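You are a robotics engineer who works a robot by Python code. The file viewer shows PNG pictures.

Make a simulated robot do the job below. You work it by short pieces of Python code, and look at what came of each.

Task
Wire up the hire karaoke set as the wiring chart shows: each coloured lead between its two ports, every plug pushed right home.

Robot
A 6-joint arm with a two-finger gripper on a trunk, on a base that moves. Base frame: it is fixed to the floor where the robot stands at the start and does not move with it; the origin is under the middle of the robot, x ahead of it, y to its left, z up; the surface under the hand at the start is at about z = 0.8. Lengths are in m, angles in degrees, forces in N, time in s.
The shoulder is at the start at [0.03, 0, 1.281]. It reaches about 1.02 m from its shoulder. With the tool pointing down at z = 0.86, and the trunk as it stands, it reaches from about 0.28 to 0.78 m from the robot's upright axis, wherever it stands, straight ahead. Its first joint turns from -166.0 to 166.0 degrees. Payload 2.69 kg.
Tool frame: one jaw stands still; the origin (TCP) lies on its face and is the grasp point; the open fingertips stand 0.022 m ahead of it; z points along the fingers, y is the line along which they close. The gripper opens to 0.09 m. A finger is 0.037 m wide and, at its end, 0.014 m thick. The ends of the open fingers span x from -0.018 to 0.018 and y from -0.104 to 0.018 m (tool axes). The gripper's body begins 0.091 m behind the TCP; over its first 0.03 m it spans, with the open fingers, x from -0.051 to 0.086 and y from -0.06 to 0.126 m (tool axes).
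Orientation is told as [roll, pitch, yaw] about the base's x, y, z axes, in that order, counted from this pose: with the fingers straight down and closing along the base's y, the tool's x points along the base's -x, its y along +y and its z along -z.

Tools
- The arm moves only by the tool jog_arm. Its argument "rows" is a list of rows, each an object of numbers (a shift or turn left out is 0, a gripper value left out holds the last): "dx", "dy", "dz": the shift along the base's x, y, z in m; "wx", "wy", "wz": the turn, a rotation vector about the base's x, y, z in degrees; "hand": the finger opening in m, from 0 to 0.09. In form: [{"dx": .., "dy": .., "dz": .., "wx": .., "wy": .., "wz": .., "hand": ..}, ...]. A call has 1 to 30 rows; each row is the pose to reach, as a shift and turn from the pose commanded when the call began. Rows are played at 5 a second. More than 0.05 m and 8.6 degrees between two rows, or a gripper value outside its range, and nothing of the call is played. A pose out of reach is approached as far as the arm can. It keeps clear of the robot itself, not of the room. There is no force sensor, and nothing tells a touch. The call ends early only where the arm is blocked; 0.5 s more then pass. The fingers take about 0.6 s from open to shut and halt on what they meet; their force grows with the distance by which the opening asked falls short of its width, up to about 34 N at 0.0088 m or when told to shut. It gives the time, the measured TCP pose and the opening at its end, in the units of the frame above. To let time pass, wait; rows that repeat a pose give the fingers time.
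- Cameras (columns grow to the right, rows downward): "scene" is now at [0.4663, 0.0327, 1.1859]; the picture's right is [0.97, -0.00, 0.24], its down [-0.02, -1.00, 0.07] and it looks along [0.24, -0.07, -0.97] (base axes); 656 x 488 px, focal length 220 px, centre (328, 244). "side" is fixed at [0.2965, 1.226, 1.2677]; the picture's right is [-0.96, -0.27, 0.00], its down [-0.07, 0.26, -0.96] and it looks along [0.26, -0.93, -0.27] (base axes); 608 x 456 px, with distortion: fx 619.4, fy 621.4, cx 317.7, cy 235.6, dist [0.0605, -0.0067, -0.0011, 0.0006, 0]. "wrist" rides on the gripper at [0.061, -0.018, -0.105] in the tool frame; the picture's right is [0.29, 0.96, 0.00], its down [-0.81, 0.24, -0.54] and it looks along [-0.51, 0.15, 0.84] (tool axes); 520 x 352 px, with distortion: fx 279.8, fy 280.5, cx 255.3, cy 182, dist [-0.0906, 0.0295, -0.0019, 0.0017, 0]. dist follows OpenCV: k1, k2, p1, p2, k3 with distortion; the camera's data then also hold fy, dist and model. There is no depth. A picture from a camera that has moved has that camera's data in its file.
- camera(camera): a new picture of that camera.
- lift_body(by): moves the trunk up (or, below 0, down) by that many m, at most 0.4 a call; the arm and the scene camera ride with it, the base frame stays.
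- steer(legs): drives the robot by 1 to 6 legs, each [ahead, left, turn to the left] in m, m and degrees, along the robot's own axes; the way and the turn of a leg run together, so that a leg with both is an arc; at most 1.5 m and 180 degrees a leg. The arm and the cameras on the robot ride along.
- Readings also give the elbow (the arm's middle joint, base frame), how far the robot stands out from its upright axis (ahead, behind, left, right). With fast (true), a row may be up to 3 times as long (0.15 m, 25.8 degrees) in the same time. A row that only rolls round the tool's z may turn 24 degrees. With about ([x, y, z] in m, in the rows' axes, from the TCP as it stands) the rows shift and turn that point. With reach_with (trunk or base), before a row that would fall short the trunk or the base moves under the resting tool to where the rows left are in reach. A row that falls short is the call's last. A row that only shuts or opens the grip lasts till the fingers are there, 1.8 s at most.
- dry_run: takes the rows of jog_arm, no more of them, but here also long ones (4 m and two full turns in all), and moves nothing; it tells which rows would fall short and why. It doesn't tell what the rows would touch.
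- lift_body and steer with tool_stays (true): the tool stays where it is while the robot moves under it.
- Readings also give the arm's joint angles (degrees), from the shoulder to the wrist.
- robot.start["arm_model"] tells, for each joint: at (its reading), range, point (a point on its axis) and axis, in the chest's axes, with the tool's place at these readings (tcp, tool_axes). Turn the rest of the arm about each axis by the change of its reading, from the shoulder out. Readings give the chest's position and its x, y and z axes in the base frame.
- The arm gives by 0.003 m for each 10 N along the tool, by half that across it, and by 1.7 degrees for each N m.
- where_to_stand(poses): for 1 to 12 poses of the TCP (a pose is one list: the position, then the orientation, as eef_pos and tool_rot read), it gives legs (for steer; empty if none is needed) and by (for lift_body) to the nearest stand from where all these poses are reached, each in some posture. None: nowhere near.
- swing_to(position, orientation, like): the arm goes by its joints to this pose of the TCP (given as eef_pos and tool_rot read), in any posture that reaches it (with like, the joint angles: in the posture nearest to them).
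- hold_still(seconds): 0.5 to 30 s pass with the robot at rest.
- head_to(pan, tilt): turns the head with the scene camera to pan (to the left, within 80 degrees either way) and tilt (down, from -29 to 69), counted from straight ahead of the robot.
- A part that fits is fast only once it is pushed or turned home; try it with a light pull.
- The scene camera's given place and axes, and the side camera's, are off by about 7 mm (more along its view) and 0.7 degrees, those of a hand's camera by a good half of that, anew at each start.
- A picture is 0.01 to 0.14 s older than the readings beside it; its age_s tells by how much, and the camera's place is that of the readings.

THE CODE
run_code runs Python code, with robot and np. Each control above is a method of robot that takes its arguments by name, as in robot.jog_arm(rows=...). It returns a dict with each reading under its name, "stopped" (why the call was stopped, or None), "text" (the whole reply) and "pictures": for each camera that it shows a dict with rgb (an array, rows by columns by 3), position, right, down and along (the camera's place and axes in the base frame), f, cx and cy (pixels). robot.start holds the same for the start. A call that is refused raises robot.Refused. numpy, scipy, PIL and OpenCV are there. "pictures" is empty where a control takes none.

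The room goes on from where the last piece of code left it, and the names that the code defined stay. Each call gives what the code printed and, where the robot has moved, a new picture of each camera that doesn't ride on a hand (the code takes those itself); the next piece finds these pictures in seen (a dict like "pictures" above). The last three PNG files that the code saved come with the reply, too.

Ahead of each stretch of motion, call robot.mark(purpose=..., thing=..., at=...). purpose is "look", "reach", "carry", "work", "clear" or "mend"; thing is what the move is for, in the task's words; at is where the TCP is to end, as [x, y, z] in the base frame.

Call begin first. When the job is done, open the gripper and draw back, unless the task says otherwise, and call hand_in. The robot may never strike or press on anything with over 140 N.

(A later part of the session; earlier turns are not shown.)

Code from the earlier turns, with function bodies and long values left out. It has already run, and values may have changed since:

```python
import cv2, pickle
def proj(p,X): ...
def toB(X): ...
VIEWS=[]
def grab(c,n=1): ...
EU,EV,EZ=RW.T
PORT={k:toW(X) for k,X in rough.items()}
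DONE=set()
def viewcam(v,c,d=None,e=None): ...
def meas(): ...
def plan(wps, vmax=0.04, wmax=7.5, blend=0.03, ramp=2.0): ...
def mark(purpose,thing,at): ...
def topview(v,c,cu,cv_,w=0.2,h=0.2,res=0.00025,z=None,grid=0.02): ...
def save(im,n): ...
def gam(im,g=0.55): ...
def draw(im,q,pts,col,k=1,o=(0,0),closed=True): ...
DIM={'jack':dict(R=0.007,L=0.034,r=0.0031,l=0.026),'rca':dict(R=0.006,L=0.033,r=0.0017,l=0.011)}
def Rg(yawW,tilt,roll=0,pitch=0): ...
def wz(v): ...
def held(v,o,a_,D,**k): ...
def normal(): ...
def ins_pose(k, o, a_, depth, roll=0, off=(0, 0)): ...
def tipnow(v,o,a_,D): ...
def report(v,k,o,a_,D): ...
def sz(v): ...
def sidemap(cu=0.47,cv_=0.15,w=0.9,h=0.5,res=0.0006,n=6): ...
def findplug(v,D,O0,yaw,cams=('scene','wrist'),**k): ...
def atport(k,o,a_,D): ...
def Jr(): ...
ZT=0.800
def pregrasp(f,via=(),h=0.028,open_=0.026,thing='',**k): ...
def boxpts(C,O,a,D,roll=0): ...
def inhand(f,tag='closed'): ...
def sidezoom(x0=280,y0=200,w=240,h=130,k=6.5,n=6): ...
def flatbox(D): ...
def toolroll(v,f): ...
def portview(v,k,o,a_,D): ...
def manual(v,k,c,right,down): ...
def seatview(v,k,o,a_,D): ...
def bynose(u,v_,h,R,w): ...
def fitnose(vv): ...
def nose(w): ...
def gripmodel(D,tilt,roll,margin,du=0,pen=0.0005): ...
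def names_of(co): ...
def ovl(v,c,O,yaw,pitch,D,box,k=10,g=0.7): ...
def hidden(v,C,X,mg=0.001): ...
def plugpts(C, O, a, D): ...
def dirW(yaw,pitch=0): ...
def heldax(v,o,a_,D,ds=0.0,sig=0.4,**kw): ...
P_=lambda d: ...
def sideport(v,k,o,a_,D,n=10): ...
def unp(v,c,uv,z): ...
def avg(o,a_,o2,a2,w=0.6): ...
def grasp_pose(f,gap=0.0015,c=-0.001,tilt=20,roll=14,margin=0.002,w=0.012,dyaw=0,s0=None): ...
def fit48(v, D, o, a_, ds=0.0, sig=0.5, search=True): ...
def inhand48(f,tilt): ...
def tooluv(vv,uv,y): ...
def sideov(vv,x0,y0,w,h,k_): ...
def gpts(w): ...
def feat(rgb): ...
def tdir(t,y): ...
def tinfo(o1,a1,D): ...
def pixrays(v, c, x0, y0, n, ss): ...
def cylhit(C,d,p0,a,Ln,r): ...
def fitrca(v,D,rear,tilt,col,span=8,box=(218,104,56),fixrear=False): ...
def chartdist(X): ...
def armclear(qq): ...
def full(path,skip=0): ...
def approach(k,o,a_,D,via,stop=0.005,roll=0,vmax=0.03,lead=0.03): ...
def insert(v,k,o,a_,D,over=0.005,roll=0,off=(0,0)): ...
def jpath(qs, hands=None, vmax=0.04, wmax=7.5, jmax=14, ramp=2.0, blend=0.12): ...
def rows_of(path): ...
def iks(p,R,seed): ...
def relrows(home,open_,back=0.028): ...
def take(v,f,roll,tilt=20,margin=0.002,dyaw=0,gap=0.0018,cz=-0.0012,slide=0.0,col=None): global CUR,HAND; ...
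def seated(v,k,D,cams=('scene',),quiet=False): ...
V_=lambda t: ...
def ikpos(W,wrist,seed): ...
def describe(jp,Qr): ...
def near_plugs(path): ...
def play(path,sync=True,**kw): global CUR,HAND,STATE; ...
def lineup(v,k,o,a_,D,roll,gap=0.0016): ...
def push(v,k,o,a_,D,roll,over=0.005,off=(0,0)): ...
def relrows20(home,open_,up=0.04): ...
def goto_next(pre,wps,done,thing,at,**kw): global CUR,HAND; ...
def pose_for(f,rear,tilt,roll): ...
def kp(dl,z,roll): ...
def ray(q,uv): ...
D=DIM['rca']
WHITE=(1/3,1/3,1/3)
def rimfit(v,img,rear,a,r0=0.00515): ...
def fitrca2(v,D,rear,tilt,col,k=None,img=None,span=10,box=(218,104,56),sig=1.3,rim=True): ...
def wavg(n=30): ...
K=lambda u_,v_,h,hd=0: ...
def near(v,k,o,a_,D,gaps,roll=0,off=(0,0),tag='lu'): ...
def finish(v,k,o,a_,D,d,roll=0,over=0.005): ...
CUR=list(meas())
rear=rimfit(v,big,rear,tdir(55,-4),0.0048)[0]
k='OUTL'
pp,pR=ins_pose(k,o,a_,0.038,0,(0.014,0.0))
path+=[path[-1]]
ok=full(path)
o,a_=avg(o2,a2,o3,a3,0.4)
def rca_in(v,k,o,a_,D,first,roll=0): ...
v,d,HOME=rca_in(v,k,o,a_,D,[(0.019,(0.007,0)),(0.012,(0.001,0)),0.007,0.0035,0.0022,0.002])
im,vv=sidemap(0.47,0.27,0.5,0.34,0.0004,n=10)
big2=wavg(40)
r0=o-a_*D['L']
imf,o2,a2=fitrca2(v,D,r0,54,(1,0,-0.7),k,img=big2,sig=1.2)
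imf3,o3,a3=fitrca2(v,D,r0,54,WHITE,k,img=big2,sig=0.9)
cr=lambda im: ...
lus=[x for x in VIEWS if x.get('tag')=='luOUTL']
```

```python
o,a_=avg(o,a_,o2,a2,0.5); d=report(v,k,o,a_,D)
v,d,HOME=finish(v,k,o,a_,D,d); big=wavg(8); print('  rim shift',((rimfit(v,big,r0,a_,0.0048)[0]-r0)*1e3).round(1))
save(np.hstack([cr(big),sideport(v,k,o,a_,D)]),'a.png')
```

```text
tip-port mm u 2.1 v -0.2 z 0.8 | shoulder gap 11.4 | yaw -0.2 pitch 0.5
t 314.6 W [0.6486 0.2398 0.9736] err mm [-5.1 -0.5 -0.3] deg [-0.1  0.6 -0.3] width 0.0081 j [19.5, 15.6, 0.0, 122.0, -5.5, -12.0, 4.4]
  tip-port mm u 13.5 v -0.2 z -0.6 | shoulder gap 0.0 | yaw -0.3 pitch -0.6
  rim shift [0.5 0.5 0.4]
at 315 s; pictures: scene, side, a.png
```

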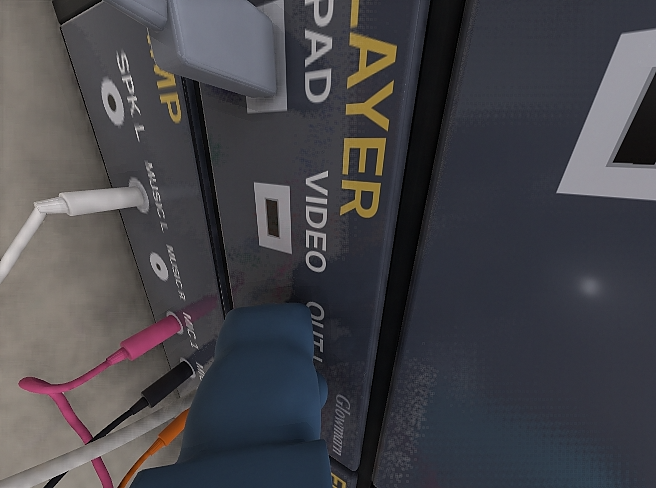

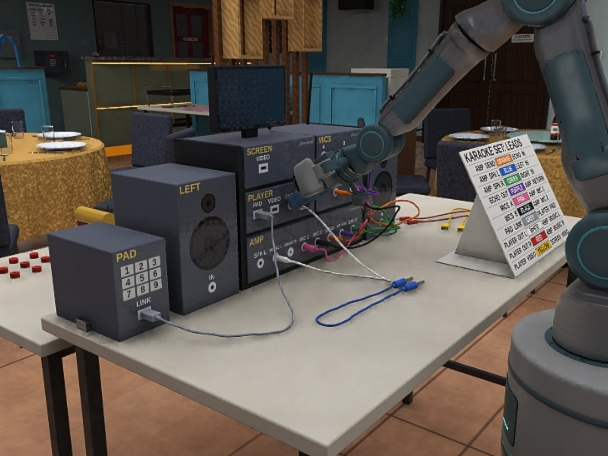

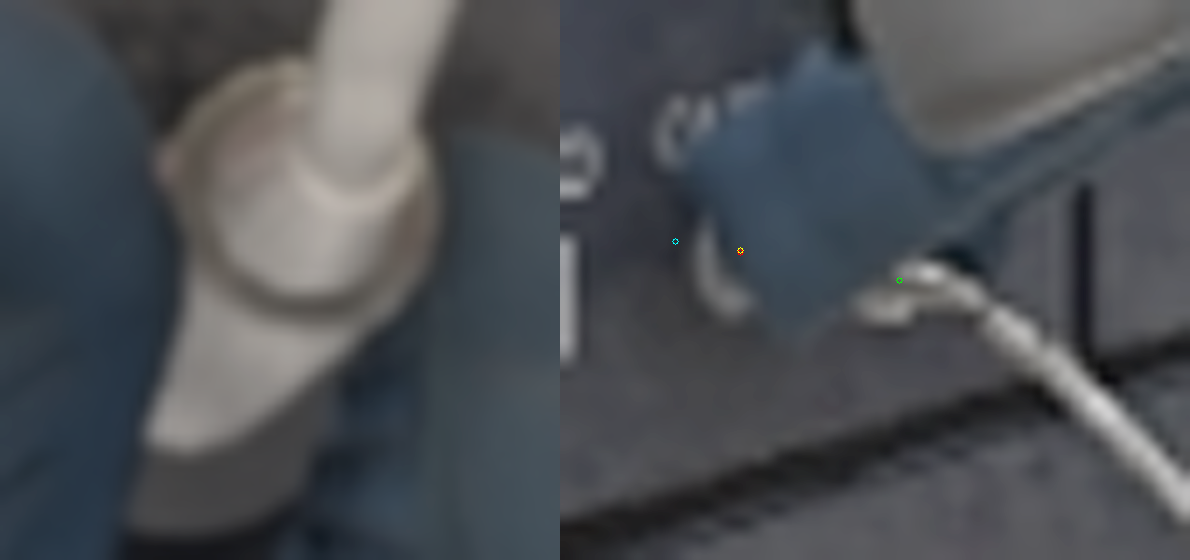

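```python
DONE.add('OUTL'); DJ=DIM['jack']
print('ref jack20',gripmodel(DJ,20,15,0.002)); print('ref rca56',gripmodel(DIM['rca'],56,7.5,0.0012))
for t in(40,45,50,56):
    for rl in(7.5,10,13):
        print(t,rl,gripmodel(DJ,t,rl,0.0015))
for t in(40,45,50,56):
    aa=tdir(t,-3); f0=dict(O=np.array([0.5,0.2,ZT+DJ['R']]),yaw=0,pitch=0,D=DJ); p,R=grasp_pose(f0,gap=0,tilt=t,roll=9,margin=0.0015); oo=(toB(f0['O'])-p)@R
    for k_ in('SPKL','LIN'):
        pp,pR=ins_pose(k_,oo,aa,0,0); print(t,k_,(oo*1e3).round(1),iks(pp,pR,[5,30,120,20,-20,0]).round(),end=''); near_plugs([(pp,pR,0.022)])
```

```text
ref jack20 (np.float64(9.3), 32, array([11.3, -6.2, 14. ]), array([0. , 0.8]))
ref rca56 (np.float64(7.7), 24, array([18.1, -4.7,  8.3]), array([0. , 0.4]))
40 7.5 (np.float64(9.6), 30, array([14.8, -6.1, 12.9]), array([0. , 2.2]))
40 10 (np.float64(9.8), 29, array([14.6, -6.1, 12.6]), array([0. , 1.1]))
40 13 (np.float64(9.9), 28, array([14.4, -6.2, 12.4]), array([0.3, 0. ]))
45 7.5 (np.float64(10.2), 24, array([15.4, -6.1, 11.7]), array([0. , 1.3]))
45 10 (np.float64(10.3), 23, array([15.1, -6.1, 11.4]), array([0. , 0.2]))
45 13 (np.float64(10.1), 25, array([15.6, -6.2, 11.8]), array([1., 0.]))
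50 7.5 (np.float64(10.7), 18, array([15.9, -6.1, 10.2]), array([0. , 0.3]))
50 10 (np.float64(10.5), 20, array([16.1, -6.1, 10.4]), array([0.7, 0. ]))
50 13 (np.float64(10.2), 23, array([16.7, -6.2, 10.9]), array([1.8, 0. ]))
56 7.5 (np.float64(10.8), 16, array([16.8, -6.2,  8.4]), array([0.8, 0. ]))
56 10 (np.float64(10.6), 19, array([17.4, -6.1,  8.8]), array([1.7, 0. ]))
56 13 (np.float64(10.3), 22, array([18. , -6.2,  9.2]), array([2.9, 0. ]))
40 SPKL [-10.2  -6.5  32.1] [  7.  28. 114.  73.  -7. -64.]  plugs {'PPAD': 18, 'MUSL': 5}
40 LIN [-10.2  -6.5  32.1] [ -7.  35. 105. 102. -16. -82.]  plugs {}
45 SPKL [-7.8 -6.5 33. ] [  7.  29. 118.  38. -13. -29.]  plugs {'PPAD': 22, 'MUSL': 5}
45 LIN [-7.8 -6.5 33. ] [ -8.  35. 108.  77. -19. -57.]  plugs {}
50 SPKL [-4.8 -6.5 33.9] [  7.  29. 120.  26. -21. -17.]  plugs {'PPAD': 29, 'MUSL': 5}
50 LIN [-4.8 -6.5 33.9] [ -9.  35. 110.  60. -24. -40.]  plugs {}
56 SPKL [-1.  -6.5 34.4] [  6.  30. 123.  20. -30. -11.]  plugs {'PPAD': 37, 'MUSL': 6}
56 LIN [-1.  -6.5 34.4] [-10.  36. 113.  49. -31. -28.]  plugs {}
at 315 s; pictures: none, as the robot has not moved
```

```python
D=DJ
f=dict(D=D,O=np.array([0.4085,0.149,ZT+D['R']]),yaw=-99,pitch=0,roll=0)
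KW=dict(tilt=50,roll=8,margin=0.0015,dyaw=-3)
gp,gR=grasp_pose(f,w=0.026,**KW); pg=gp+EZ*0.026
wps=[(toB([0.575,0.255,0.985]),Rg(-14,54,0),0.026),(toB([0.485,0.275,0.93]),Rg(-66,52,5)),(pg+EZ*0.012+EV*0.055+EU*0.012,gR),(pg,gR)]
v=goto_next(relrows(HOME,0.02),wps,"white plug in PLAYER OUT L","first blue plug",gp)
f=findplug(v,D,f['O'],f['yaw'],lat=0.006,ax=0.006,dyaw=8); save(np.hstack([f['im'],wz(v)]),'a.png'); save(v['pics']['wrist']['rgb'],'b.png'); save(topview(v,'scene',0.435,0.16,0.14,0.11,0.00014,z=ZT+0.006,grid=0.01),'c.png')
```

```text
OK rows 22 err 0.0000 min [-10.   9. 119.  -8. -70. -50.] max [ 20.  30. 131. 135. -11.   7.] step [ 5.  2.  4. 38.  7. 29.]
  clear of panel, chart (mm) [  7 174] at rows [ 0 18] of 19
  arm clear of chart, cabinets [209 170] at [1 1]
  plugs {'OUTL': 8}
t 315.7 W [0.6465 0.242  0.9728] err mm [ 0.  -0.3 -1.1] deg [-0.1  0.2  0.2] width 0.0192 j [19.5, 15.1, 0.0, 122.9, -7.0, -13.1, 5.6]
t 320.1 W [0.42   0.1762 0.8543] err mm [ 1.5 -0.4 -1.2] deg [ 0.1 -0.  -0. ] width 0.0261 j [2.0, 27.9, 0.0, 124.6, 129.8, -65.3, -16.8]
plug [ 406.03  152.99  807.07 -101.61    0.08    0.  ] sd [0.04 0.1  0.06 0.08 0.14 0.01] n [34, 58] inl 84 / 92
at 320 s; pictures: scene, side, a.png, b.png, c.png
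```

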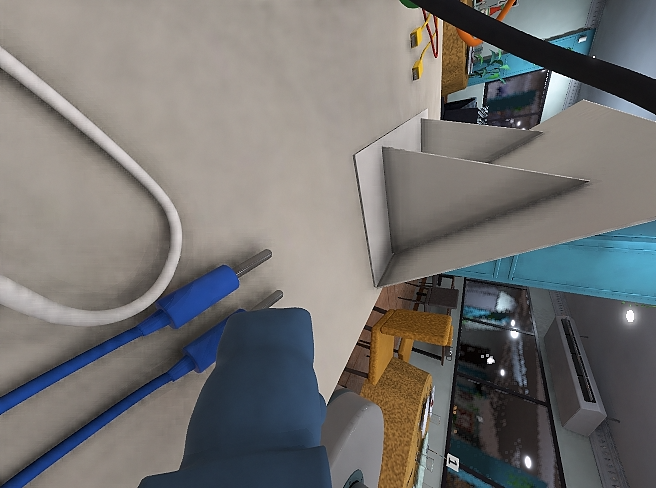

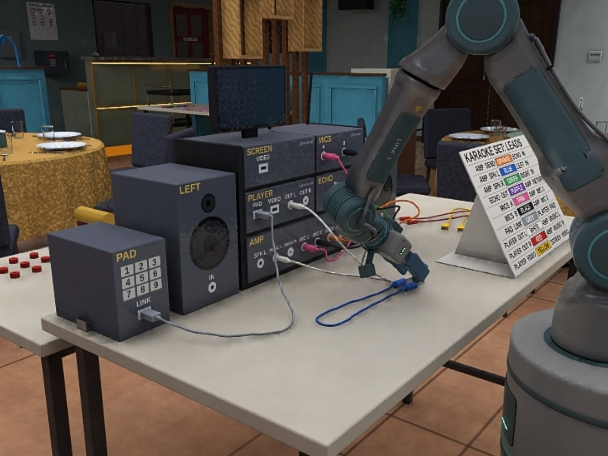

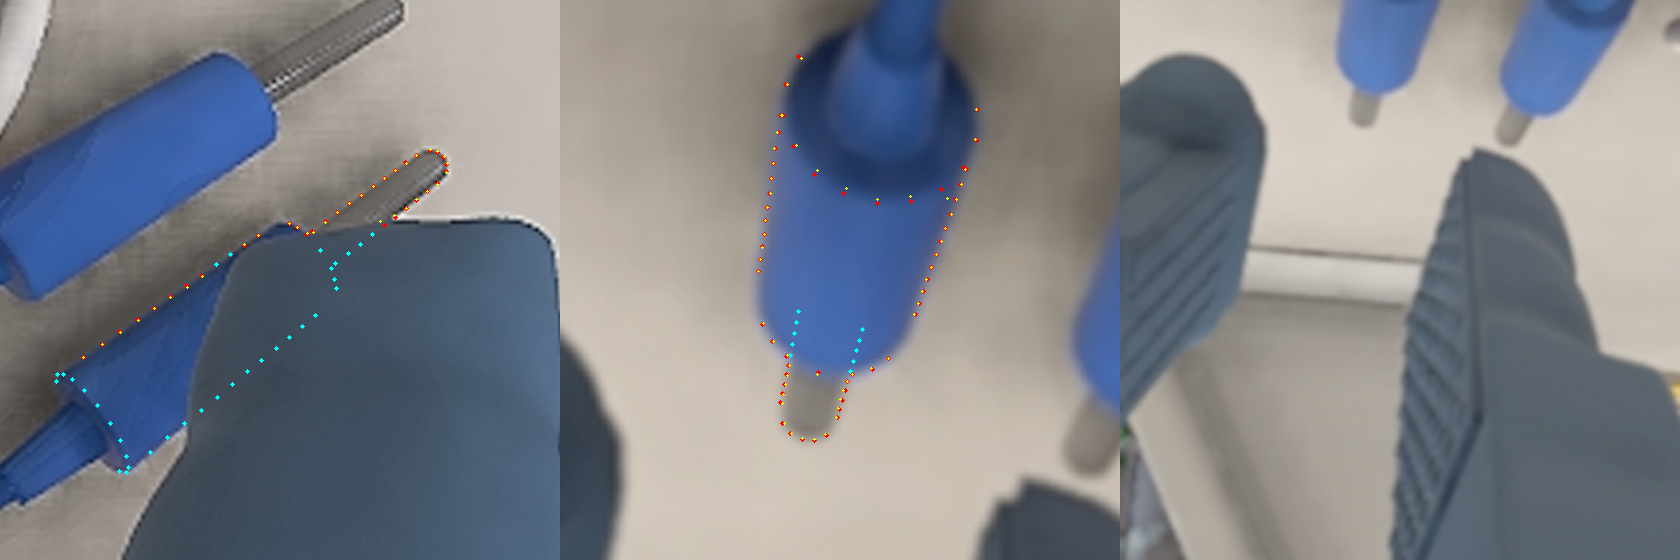

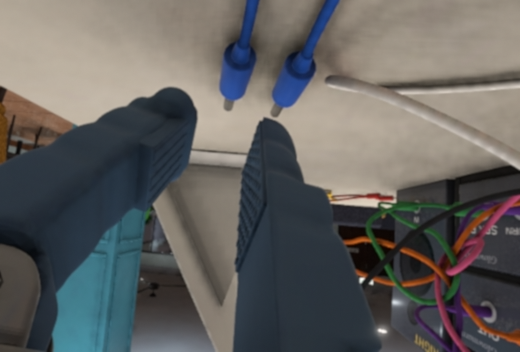

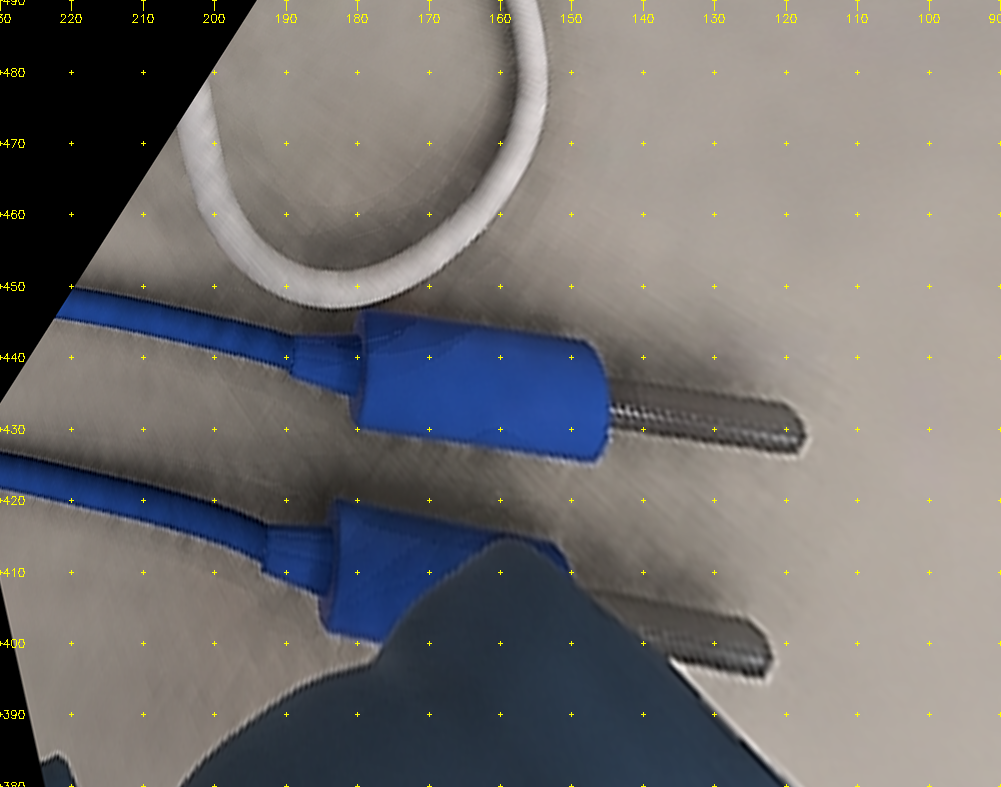

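```python
BLUE=(-0.6,-0.2,0.8)
v,f2,o,a_=take(v,f,8,tilt=50,margin=0.0015,dyaw=-3,gap=0.001); CUR=list(meas()); save(np.hstack([sz(v),wz(v)]),'b.png')
```

```text
clear of panel, chart (mm) [116 175] at rows [1 0] of 3
t 321.2 W [0.4154 0.1816 0.832 ] err mm [-1.3  1.3  1.3] deg [0.  0.  0.2] width 0.0202 j [1.5, 31.5, 0.0, 123.7, 131.0, -64.6, -13.7]
t 322.7 W [0.4177 0.1808 0.8256] err mm [1.  0.5 0.2] deg [-0.2 -0.2 -0.2] width 0.0123 j [1.8, 32.5, 0.0, 123.4, 130.7, -64.4, -12.8]
plug [ 405.03  152.99  807.86 -107.77    0.1     0.  ] sd [0.1  0.2  0.08 0.19 0.13 0.01] n [15, 35] inl 40 / 50
 in tool [-5.8 -7.8 33.7] tilt 49.7 yaw -2.9 tip [-25.2  -9.3  56.6] rear [14.5 -6.2  9.8]
at 323 s; pictures: scene, side, a.png, b.png
```

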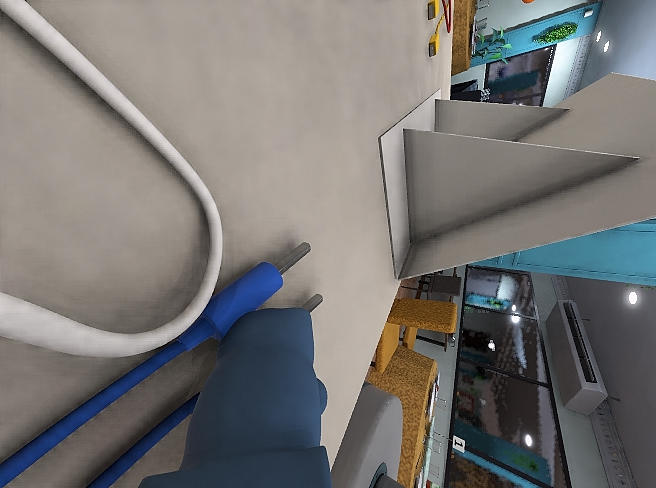

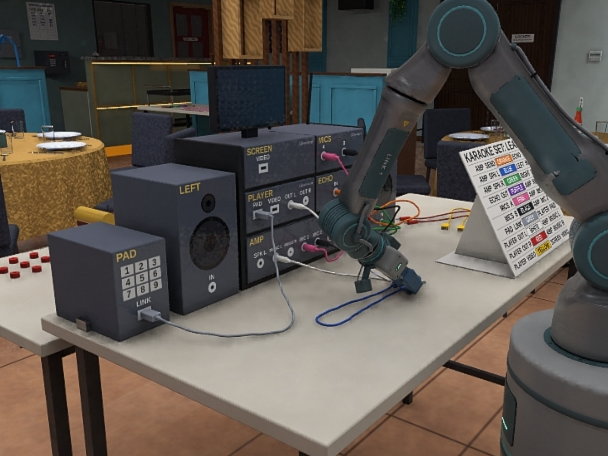

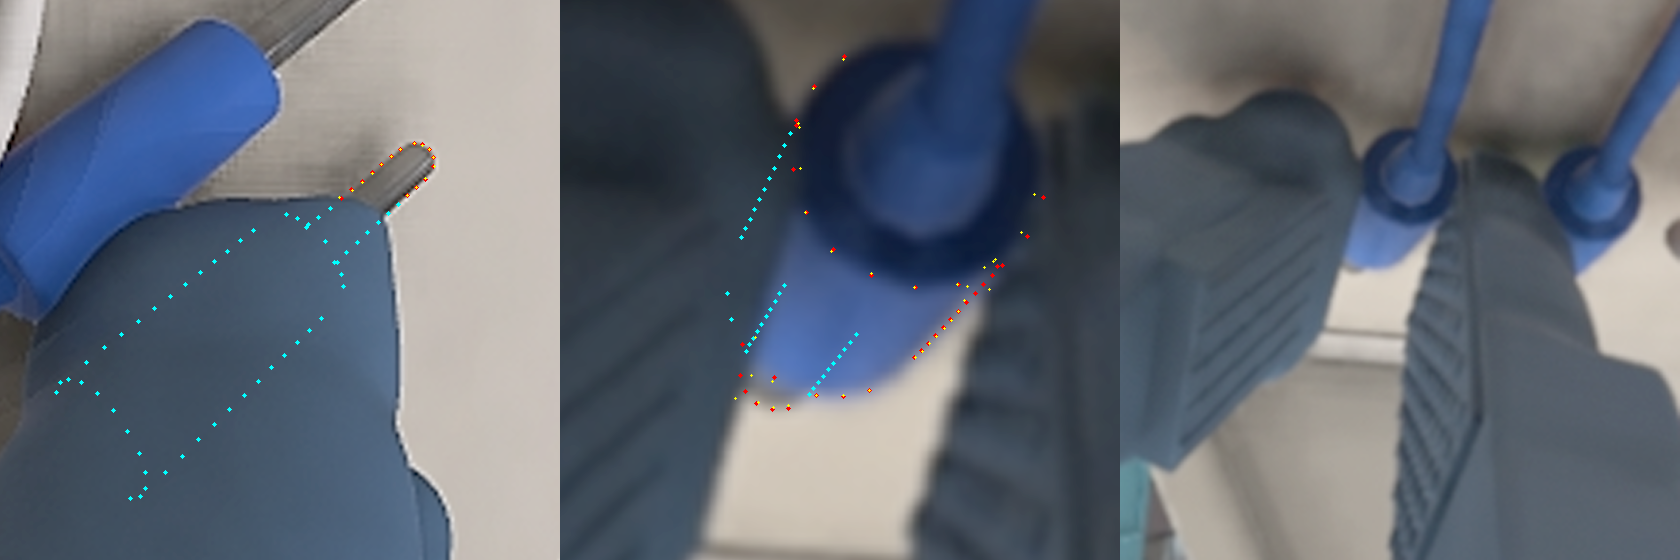

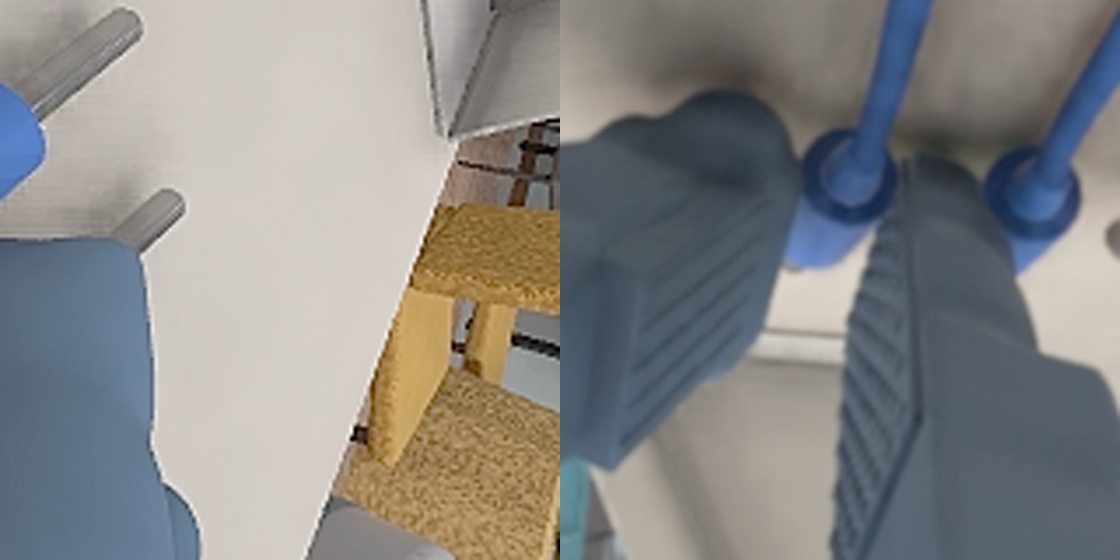

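```python
k='LIN'; pp,pR=ins_pose(k,o,a_,D['l']+0.004,0)
via=[(CUR[0]+EZ*0.032+EV*0.008-EU*0.002,CUR[1]),(toB([0.45,0.31,0.905]),Rg(-78,50,6)),(toB([0.495,0.42,0.905]),Rg(-42,50,3)),(toB([0.545,0.478,0.885]),Rg(-8,50,0))]
path,ok=approach(k,o,a_,D,via,stop=0.004,roll=0); near_plugs(path)
if ok:
    mark("carry","first blue plug to LEFT IN",pp)
    play(path); v=atport(k,o,a_,D); f2,o2,a2=held(v,o,a_,D,rngs=(0.0015,0.001,0.001)); report(v,k,o2,a2,D)
    save(np.hstack([f2['im'],wz(v)]),'a.png'); save(sidezoom(170,220,270,140,5,n=6),'b.png')
```

```text
OK rows 23 err 0.0000 min [-23.  25. 116.  59. -69. -45.] max [  2.  32. 123. 133. -26. -13.] step [ 4.  3.  2. 14.  5.  6.]
  clear of panel, chart (mm) [ 36 180] at rows [21  0] of 23
  arm clear of chart, cabinets [239 180] at [0 1]
  plugs {}
t 328.0 W [0.6114 0.4821 0.8501] err mm [ 0.2 -1.  -3.1] deg [-0.1  0.2  0.1] width 0.0123 j [-11.0, 31.8, 0.0, 116.7, 58.4, -25.8, -35.7]
  rings [('scene', 'SPKL'), ('scene', 'LIN')]
  tip-port mm u -3.7 v -1.8 z -2.0 | shoulder gap 33.7 | yaw 0.1 pitch -0.2
plug [641.17 475.2  833.98   0.16   0.13   0.  ] sd [0.22 0.06 0.08 0.2  0.15 0.01] n [12, 35] inl 36 / 47
 in tool [-5.8 -8.  33.3] tilt 49.4 yaw -3.3 tip [-25.3  -9.7  56. ] rear [14.7 -6.2  9.5]
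  tip-port mm u -4.1 v -2.2 z -1.5 | shoulder gap 34.1 | yaw -0.2 pitch 0.1
at 328 s; pictures: scene, side, a.png, b.png
```

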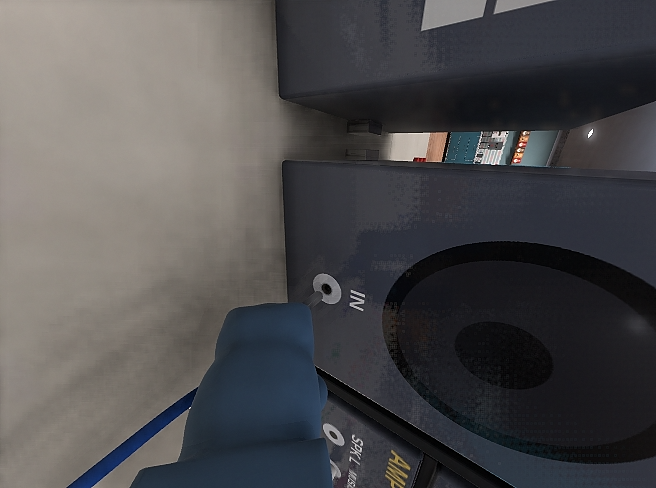

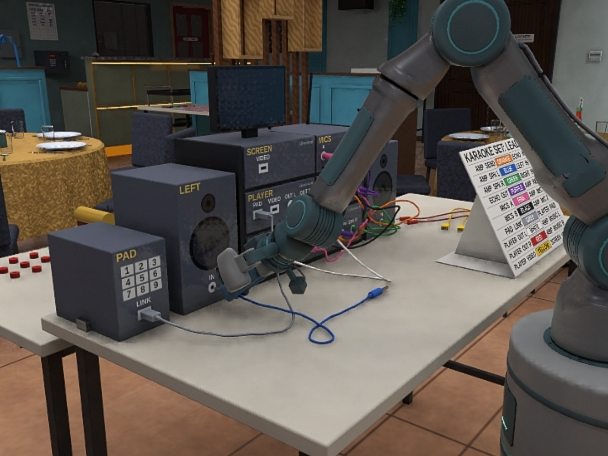

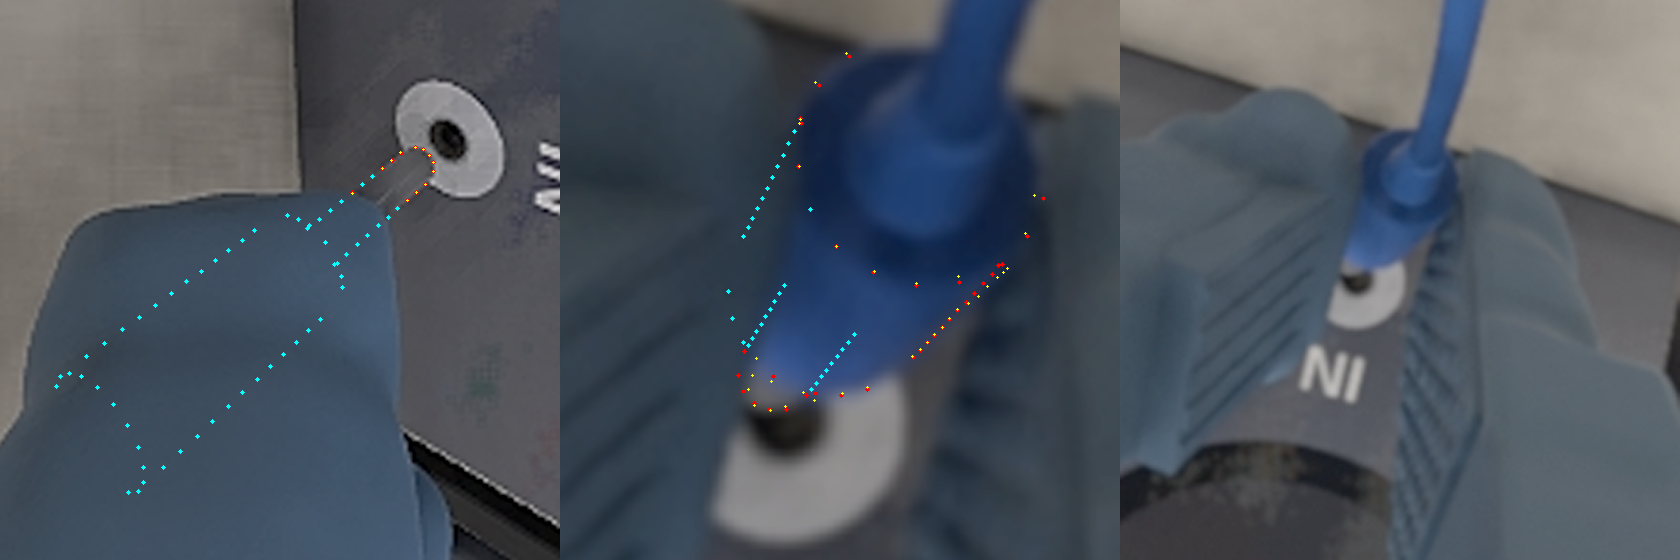

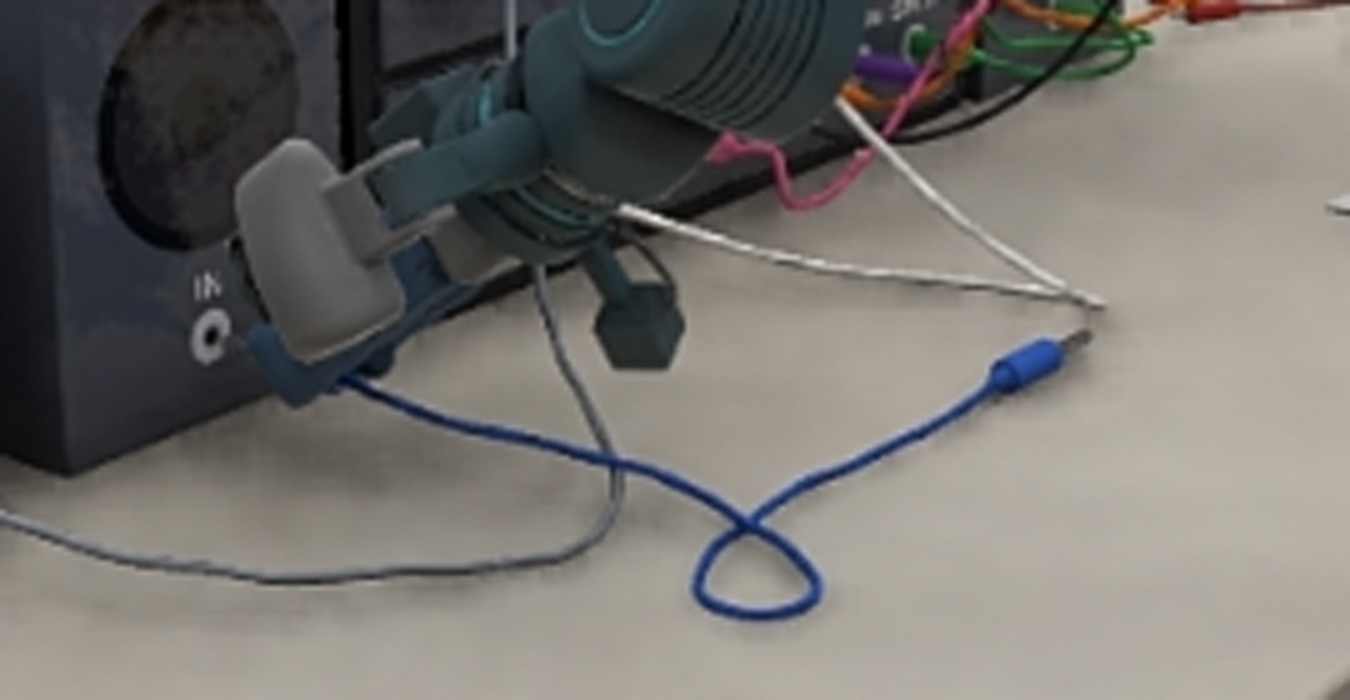

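```python
o,a_=avg(o,a_,o2,a2,0.5)
mark("work","first blue plug into LEFT IN",ins_pose(k,o,a_,0)[0])
v,d=near(v,k,o,a_,D,[0.0025,0.0012])
def holeview(v,k,o,a_,D):
    ims=[]; t=np.linspace(0,2*np.pi,60); C=np.outer(np.cos(t),EV)+np.outer(np.sin(t),EZ); O=toB(PORT[k]); tip=toB(tipnow(v,o,a_,D)[0])
    for c in('scene','wrist'):
        q=viewcam(v,c); c0=np.round(proj(q,O)[0]).astype(int); n=56; x0,y0=c0-n//2; kk=560/n
        im=np.ascontiguousarray(gam(cv2.resize(grab(c,8)['rgb'][y0:y0+n,x0:x0+n],(560,560),interpolation=cv2.INTER_CUBIC),0.7))
        draw(im,q,O+C*0.0107,(255,255,0),kk,(x0,y0)); draw(im,q,tip-normal()*D['r']+C*D['r'],(255,0,0),kk,(x0,y0)); ims.append(im)
    return np.hstack(ims)
save(holeview(v,k,o,a_,D),'a.png')
```

```text
t 328.7 W [0.6157 0.4848 0.8523] err mm [ 1.4  1.6 -0.8] deg [-0.1  0.  -0. ] width 0.0123 j [-11.0, 32.0, 0.0, 116.0, 59.5, -25.6, -36.9]
  tip-port mm u -0.8 v 0.5 z -0.0 | shoulder gap 30.8 | yaw -0.0 pitch -0.1
at 329 s; pictures: scene, side, a.png
```

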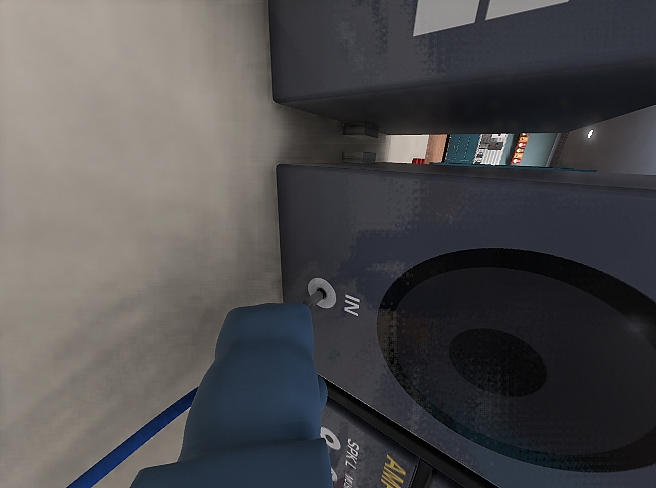

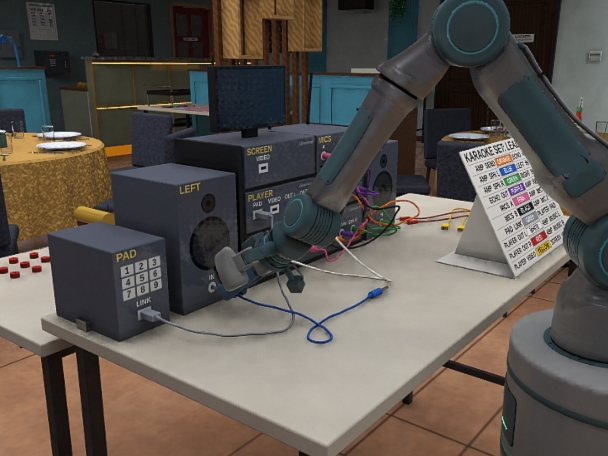

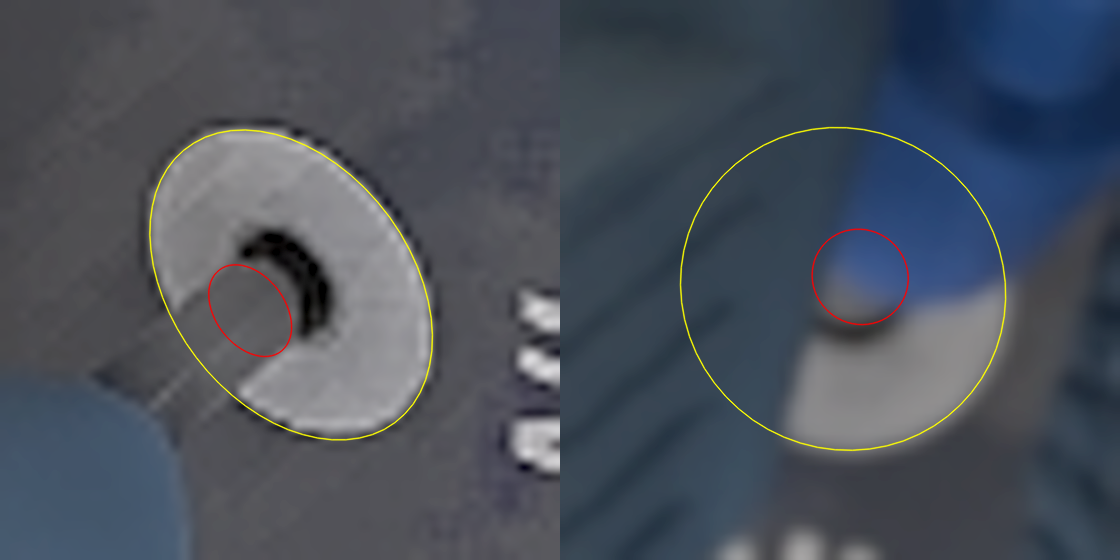

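```python
def jack_in(v,k,o,a_,D,off=(0,0)):
    v,d=near(v,k,o,a_,D,[-0.0005,-0.002,-0.004],off=off); f2,o2,a2=held(v,o,a_,D,rngs=(0.001,0.001),skip=(2,3,4)) if False else (None,o,a_)
    im=holeview(v,k,o,a_,D); save(im,'a.png')
    if d[0]<2.8: print('STOP lag'); return v,d,None
    v,d,H=finish(v,k,o,a_,D,d); save(np.hstack([im,wz(v)]),'a.png'); return v,d,H
v,d,HOME=jack_in(v,k,o,a_,D,off=(0.0003,0.0003))
im,vv=sidemap(0.47,0.32,0.5,0.34,0.0004,n=10); save(im,'b.png')
```

```text
t 329.6 W [0.6213 0.4847 0.8522] err mm [ 1.8  1.1 -1.2] deg [-0.1  0.   0.1] width 0.0123 j [-10.6, 32.3, 0.0, 115.1, 59.8, -25.1, -37.6]
  tip-port mm u 5.1 v 0.7 z -0.2 | shoulder gap 24.9 | yaw 0.0 pitch -0.1
t 331.4 W [0.6447 0.4835 0.8529] err mm [-5.8 -0.  -0.2] deg [-0.   0.6  0. ] width 0.0123 j [-9.0, 34.3, 0.0, 110.6, 63.5, -22.7, -42.9]
  tip-port mm u 29.6 v 0.3 z -0.3 | shoulder gap 0.4 | yaw -0.0 pitch -0.6
at 331 s; pictures: scene, side, a.png, b.png
```

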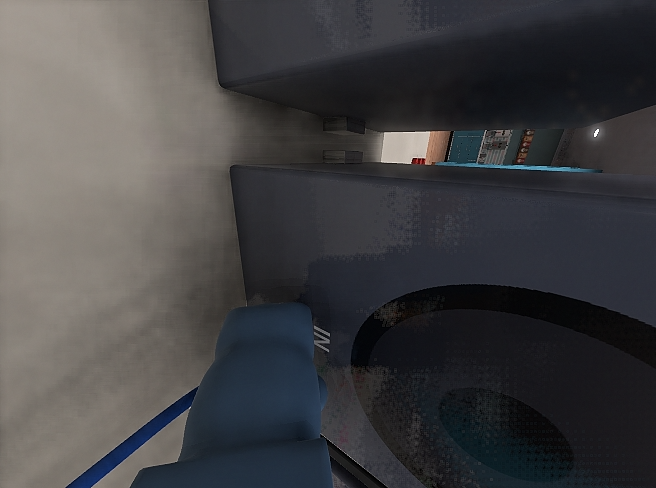

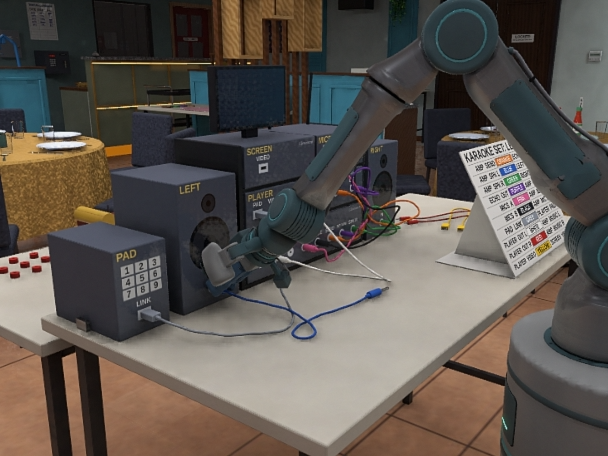

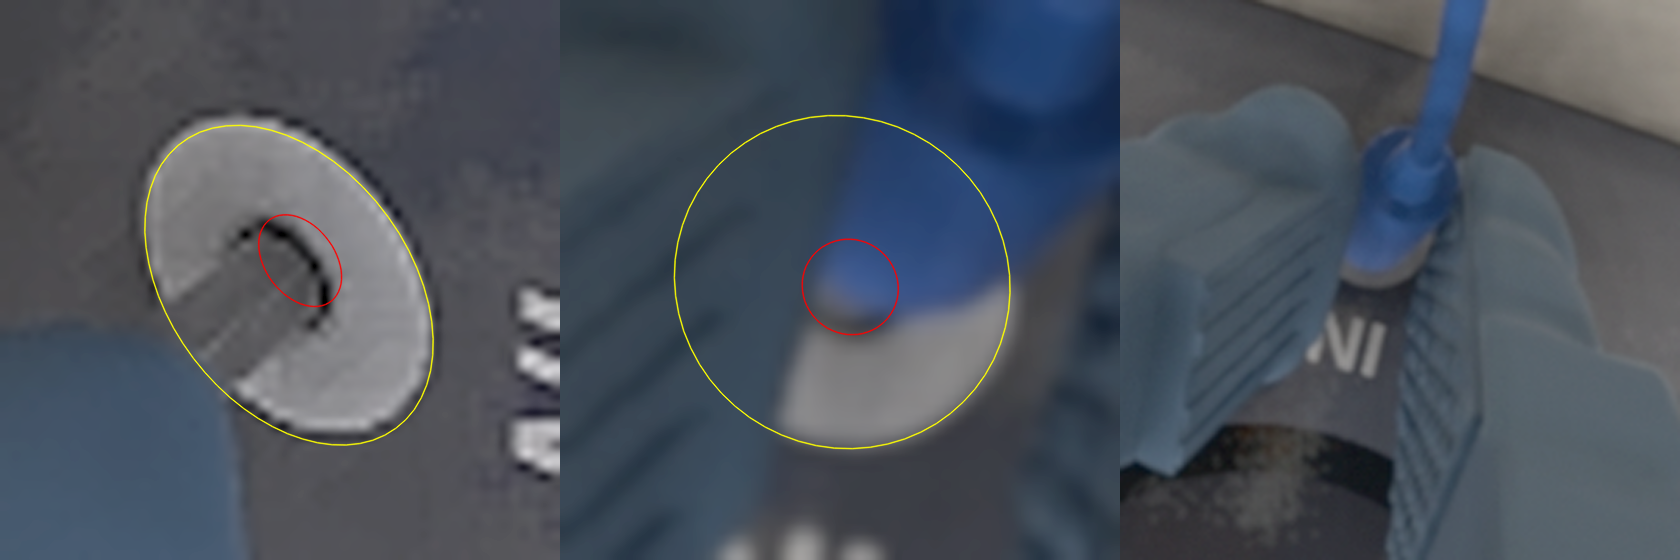

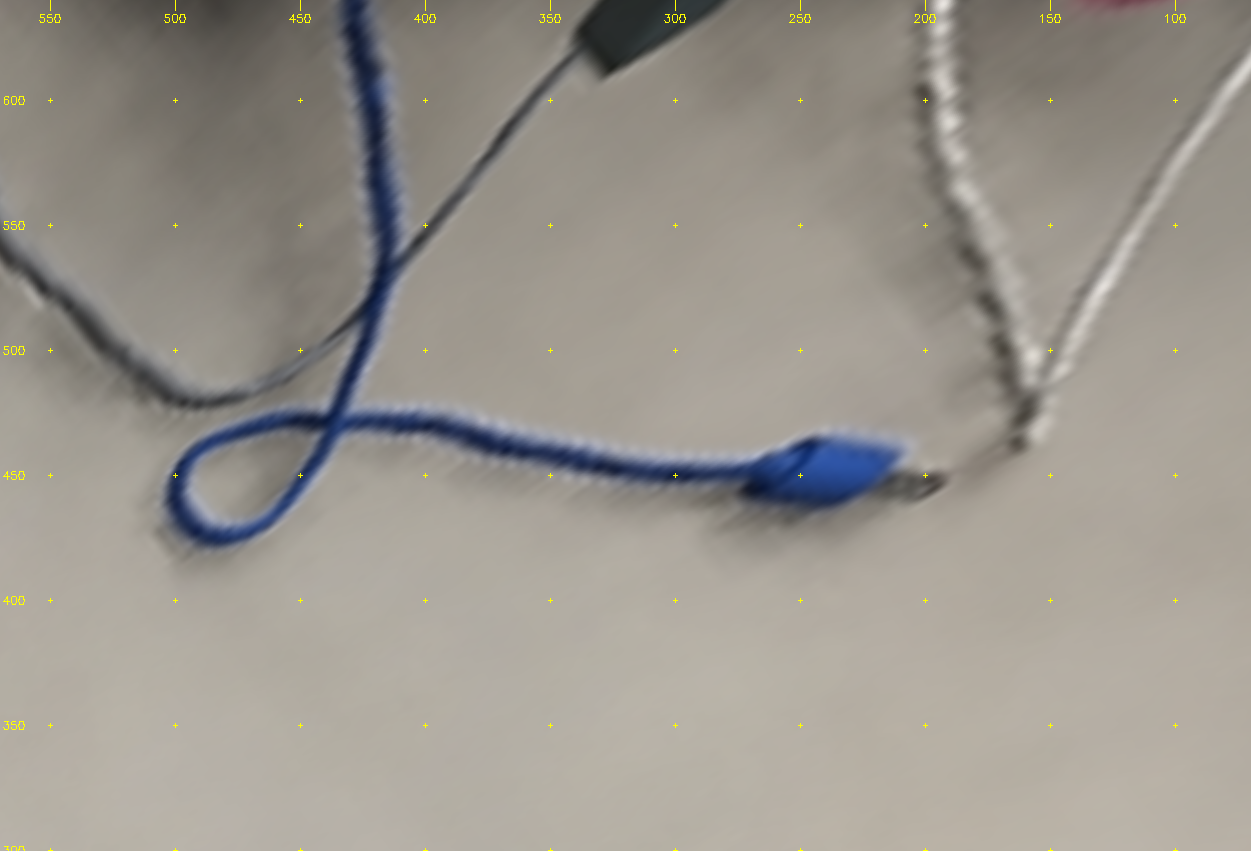

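```python
DONE.add('LIN')
f=dict(D=D,O=np.array([0.4465,0.232,ZT+D['R']]),yaw=-93,pitch=0,roll=0)
KW=dict(tilt=50,roll=8,margin=0.0015,dyaw=-3)
gp,gR=grasp_pose(f,w=0.026,**KW); pg=gp+EZ*0.026
wps=[(toB([0.555,0.482,0.895]),Rg(-8,50,0),0.026),(toB([0.495,0.42,0.905]),Rg(-44,50,3)),(pg+EZ*0.022+EV*0.055+EU*0.008,Rg(-84,50,7)),(pg,gR)]
v=goto_next(relrows(HOME,0.022),wps,"blue plug in LEFT IN","second blue plug",gp)
f=findplug(v,D,f['O'],f['yaw'],lat=0.006,ax=0.006,dyaw=8); save(np.hstack([f['im'],wz(v)]),'a.png'); save(sidezoom(130,190,200,160,6,n=8),'b.png')
```

```text
OK rows 21 err 0.0000 min [-23.  25. 111.  61. -70. -48.] max [ -7.  35. 120. 133. -23. -20.] step [4. 3. 3. 9. 6. 3.]
  clear of panel, chart (mm) [  9 259] at rows [ 0 17] of 18
  arm clear of chart, cabinets [320 159] at [21  0]
  plugs {'LIN': 12}
t 332.5 W [0.6423 0.4857 0.8548] err mm [-1.1  0.2  1.7] deg [-0.1  0.  -0.2] width 0.0225 j [-9.5, 33.9, 0.0, 111.4, 62.2, -23.7, -41.2]
t 336.7 W [0.4518 0.2603 0.8565] err mm [-1.8 -0.2  1. ] deg [-0.3 -0.1 -0.1] width 0.0266 j [-7.1, 32.0, 0.0, 116.2, 133.3, -69.7, -19.1]
plug [445.26 232.33 807.72 -98.     0.28   0.  ] sd [0.03 0.09 0.05 0.08 0.12 0.01] n [42, 58] inl 98 / 100
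at 337 s; pictures: scene, side, a.png, b.png
```

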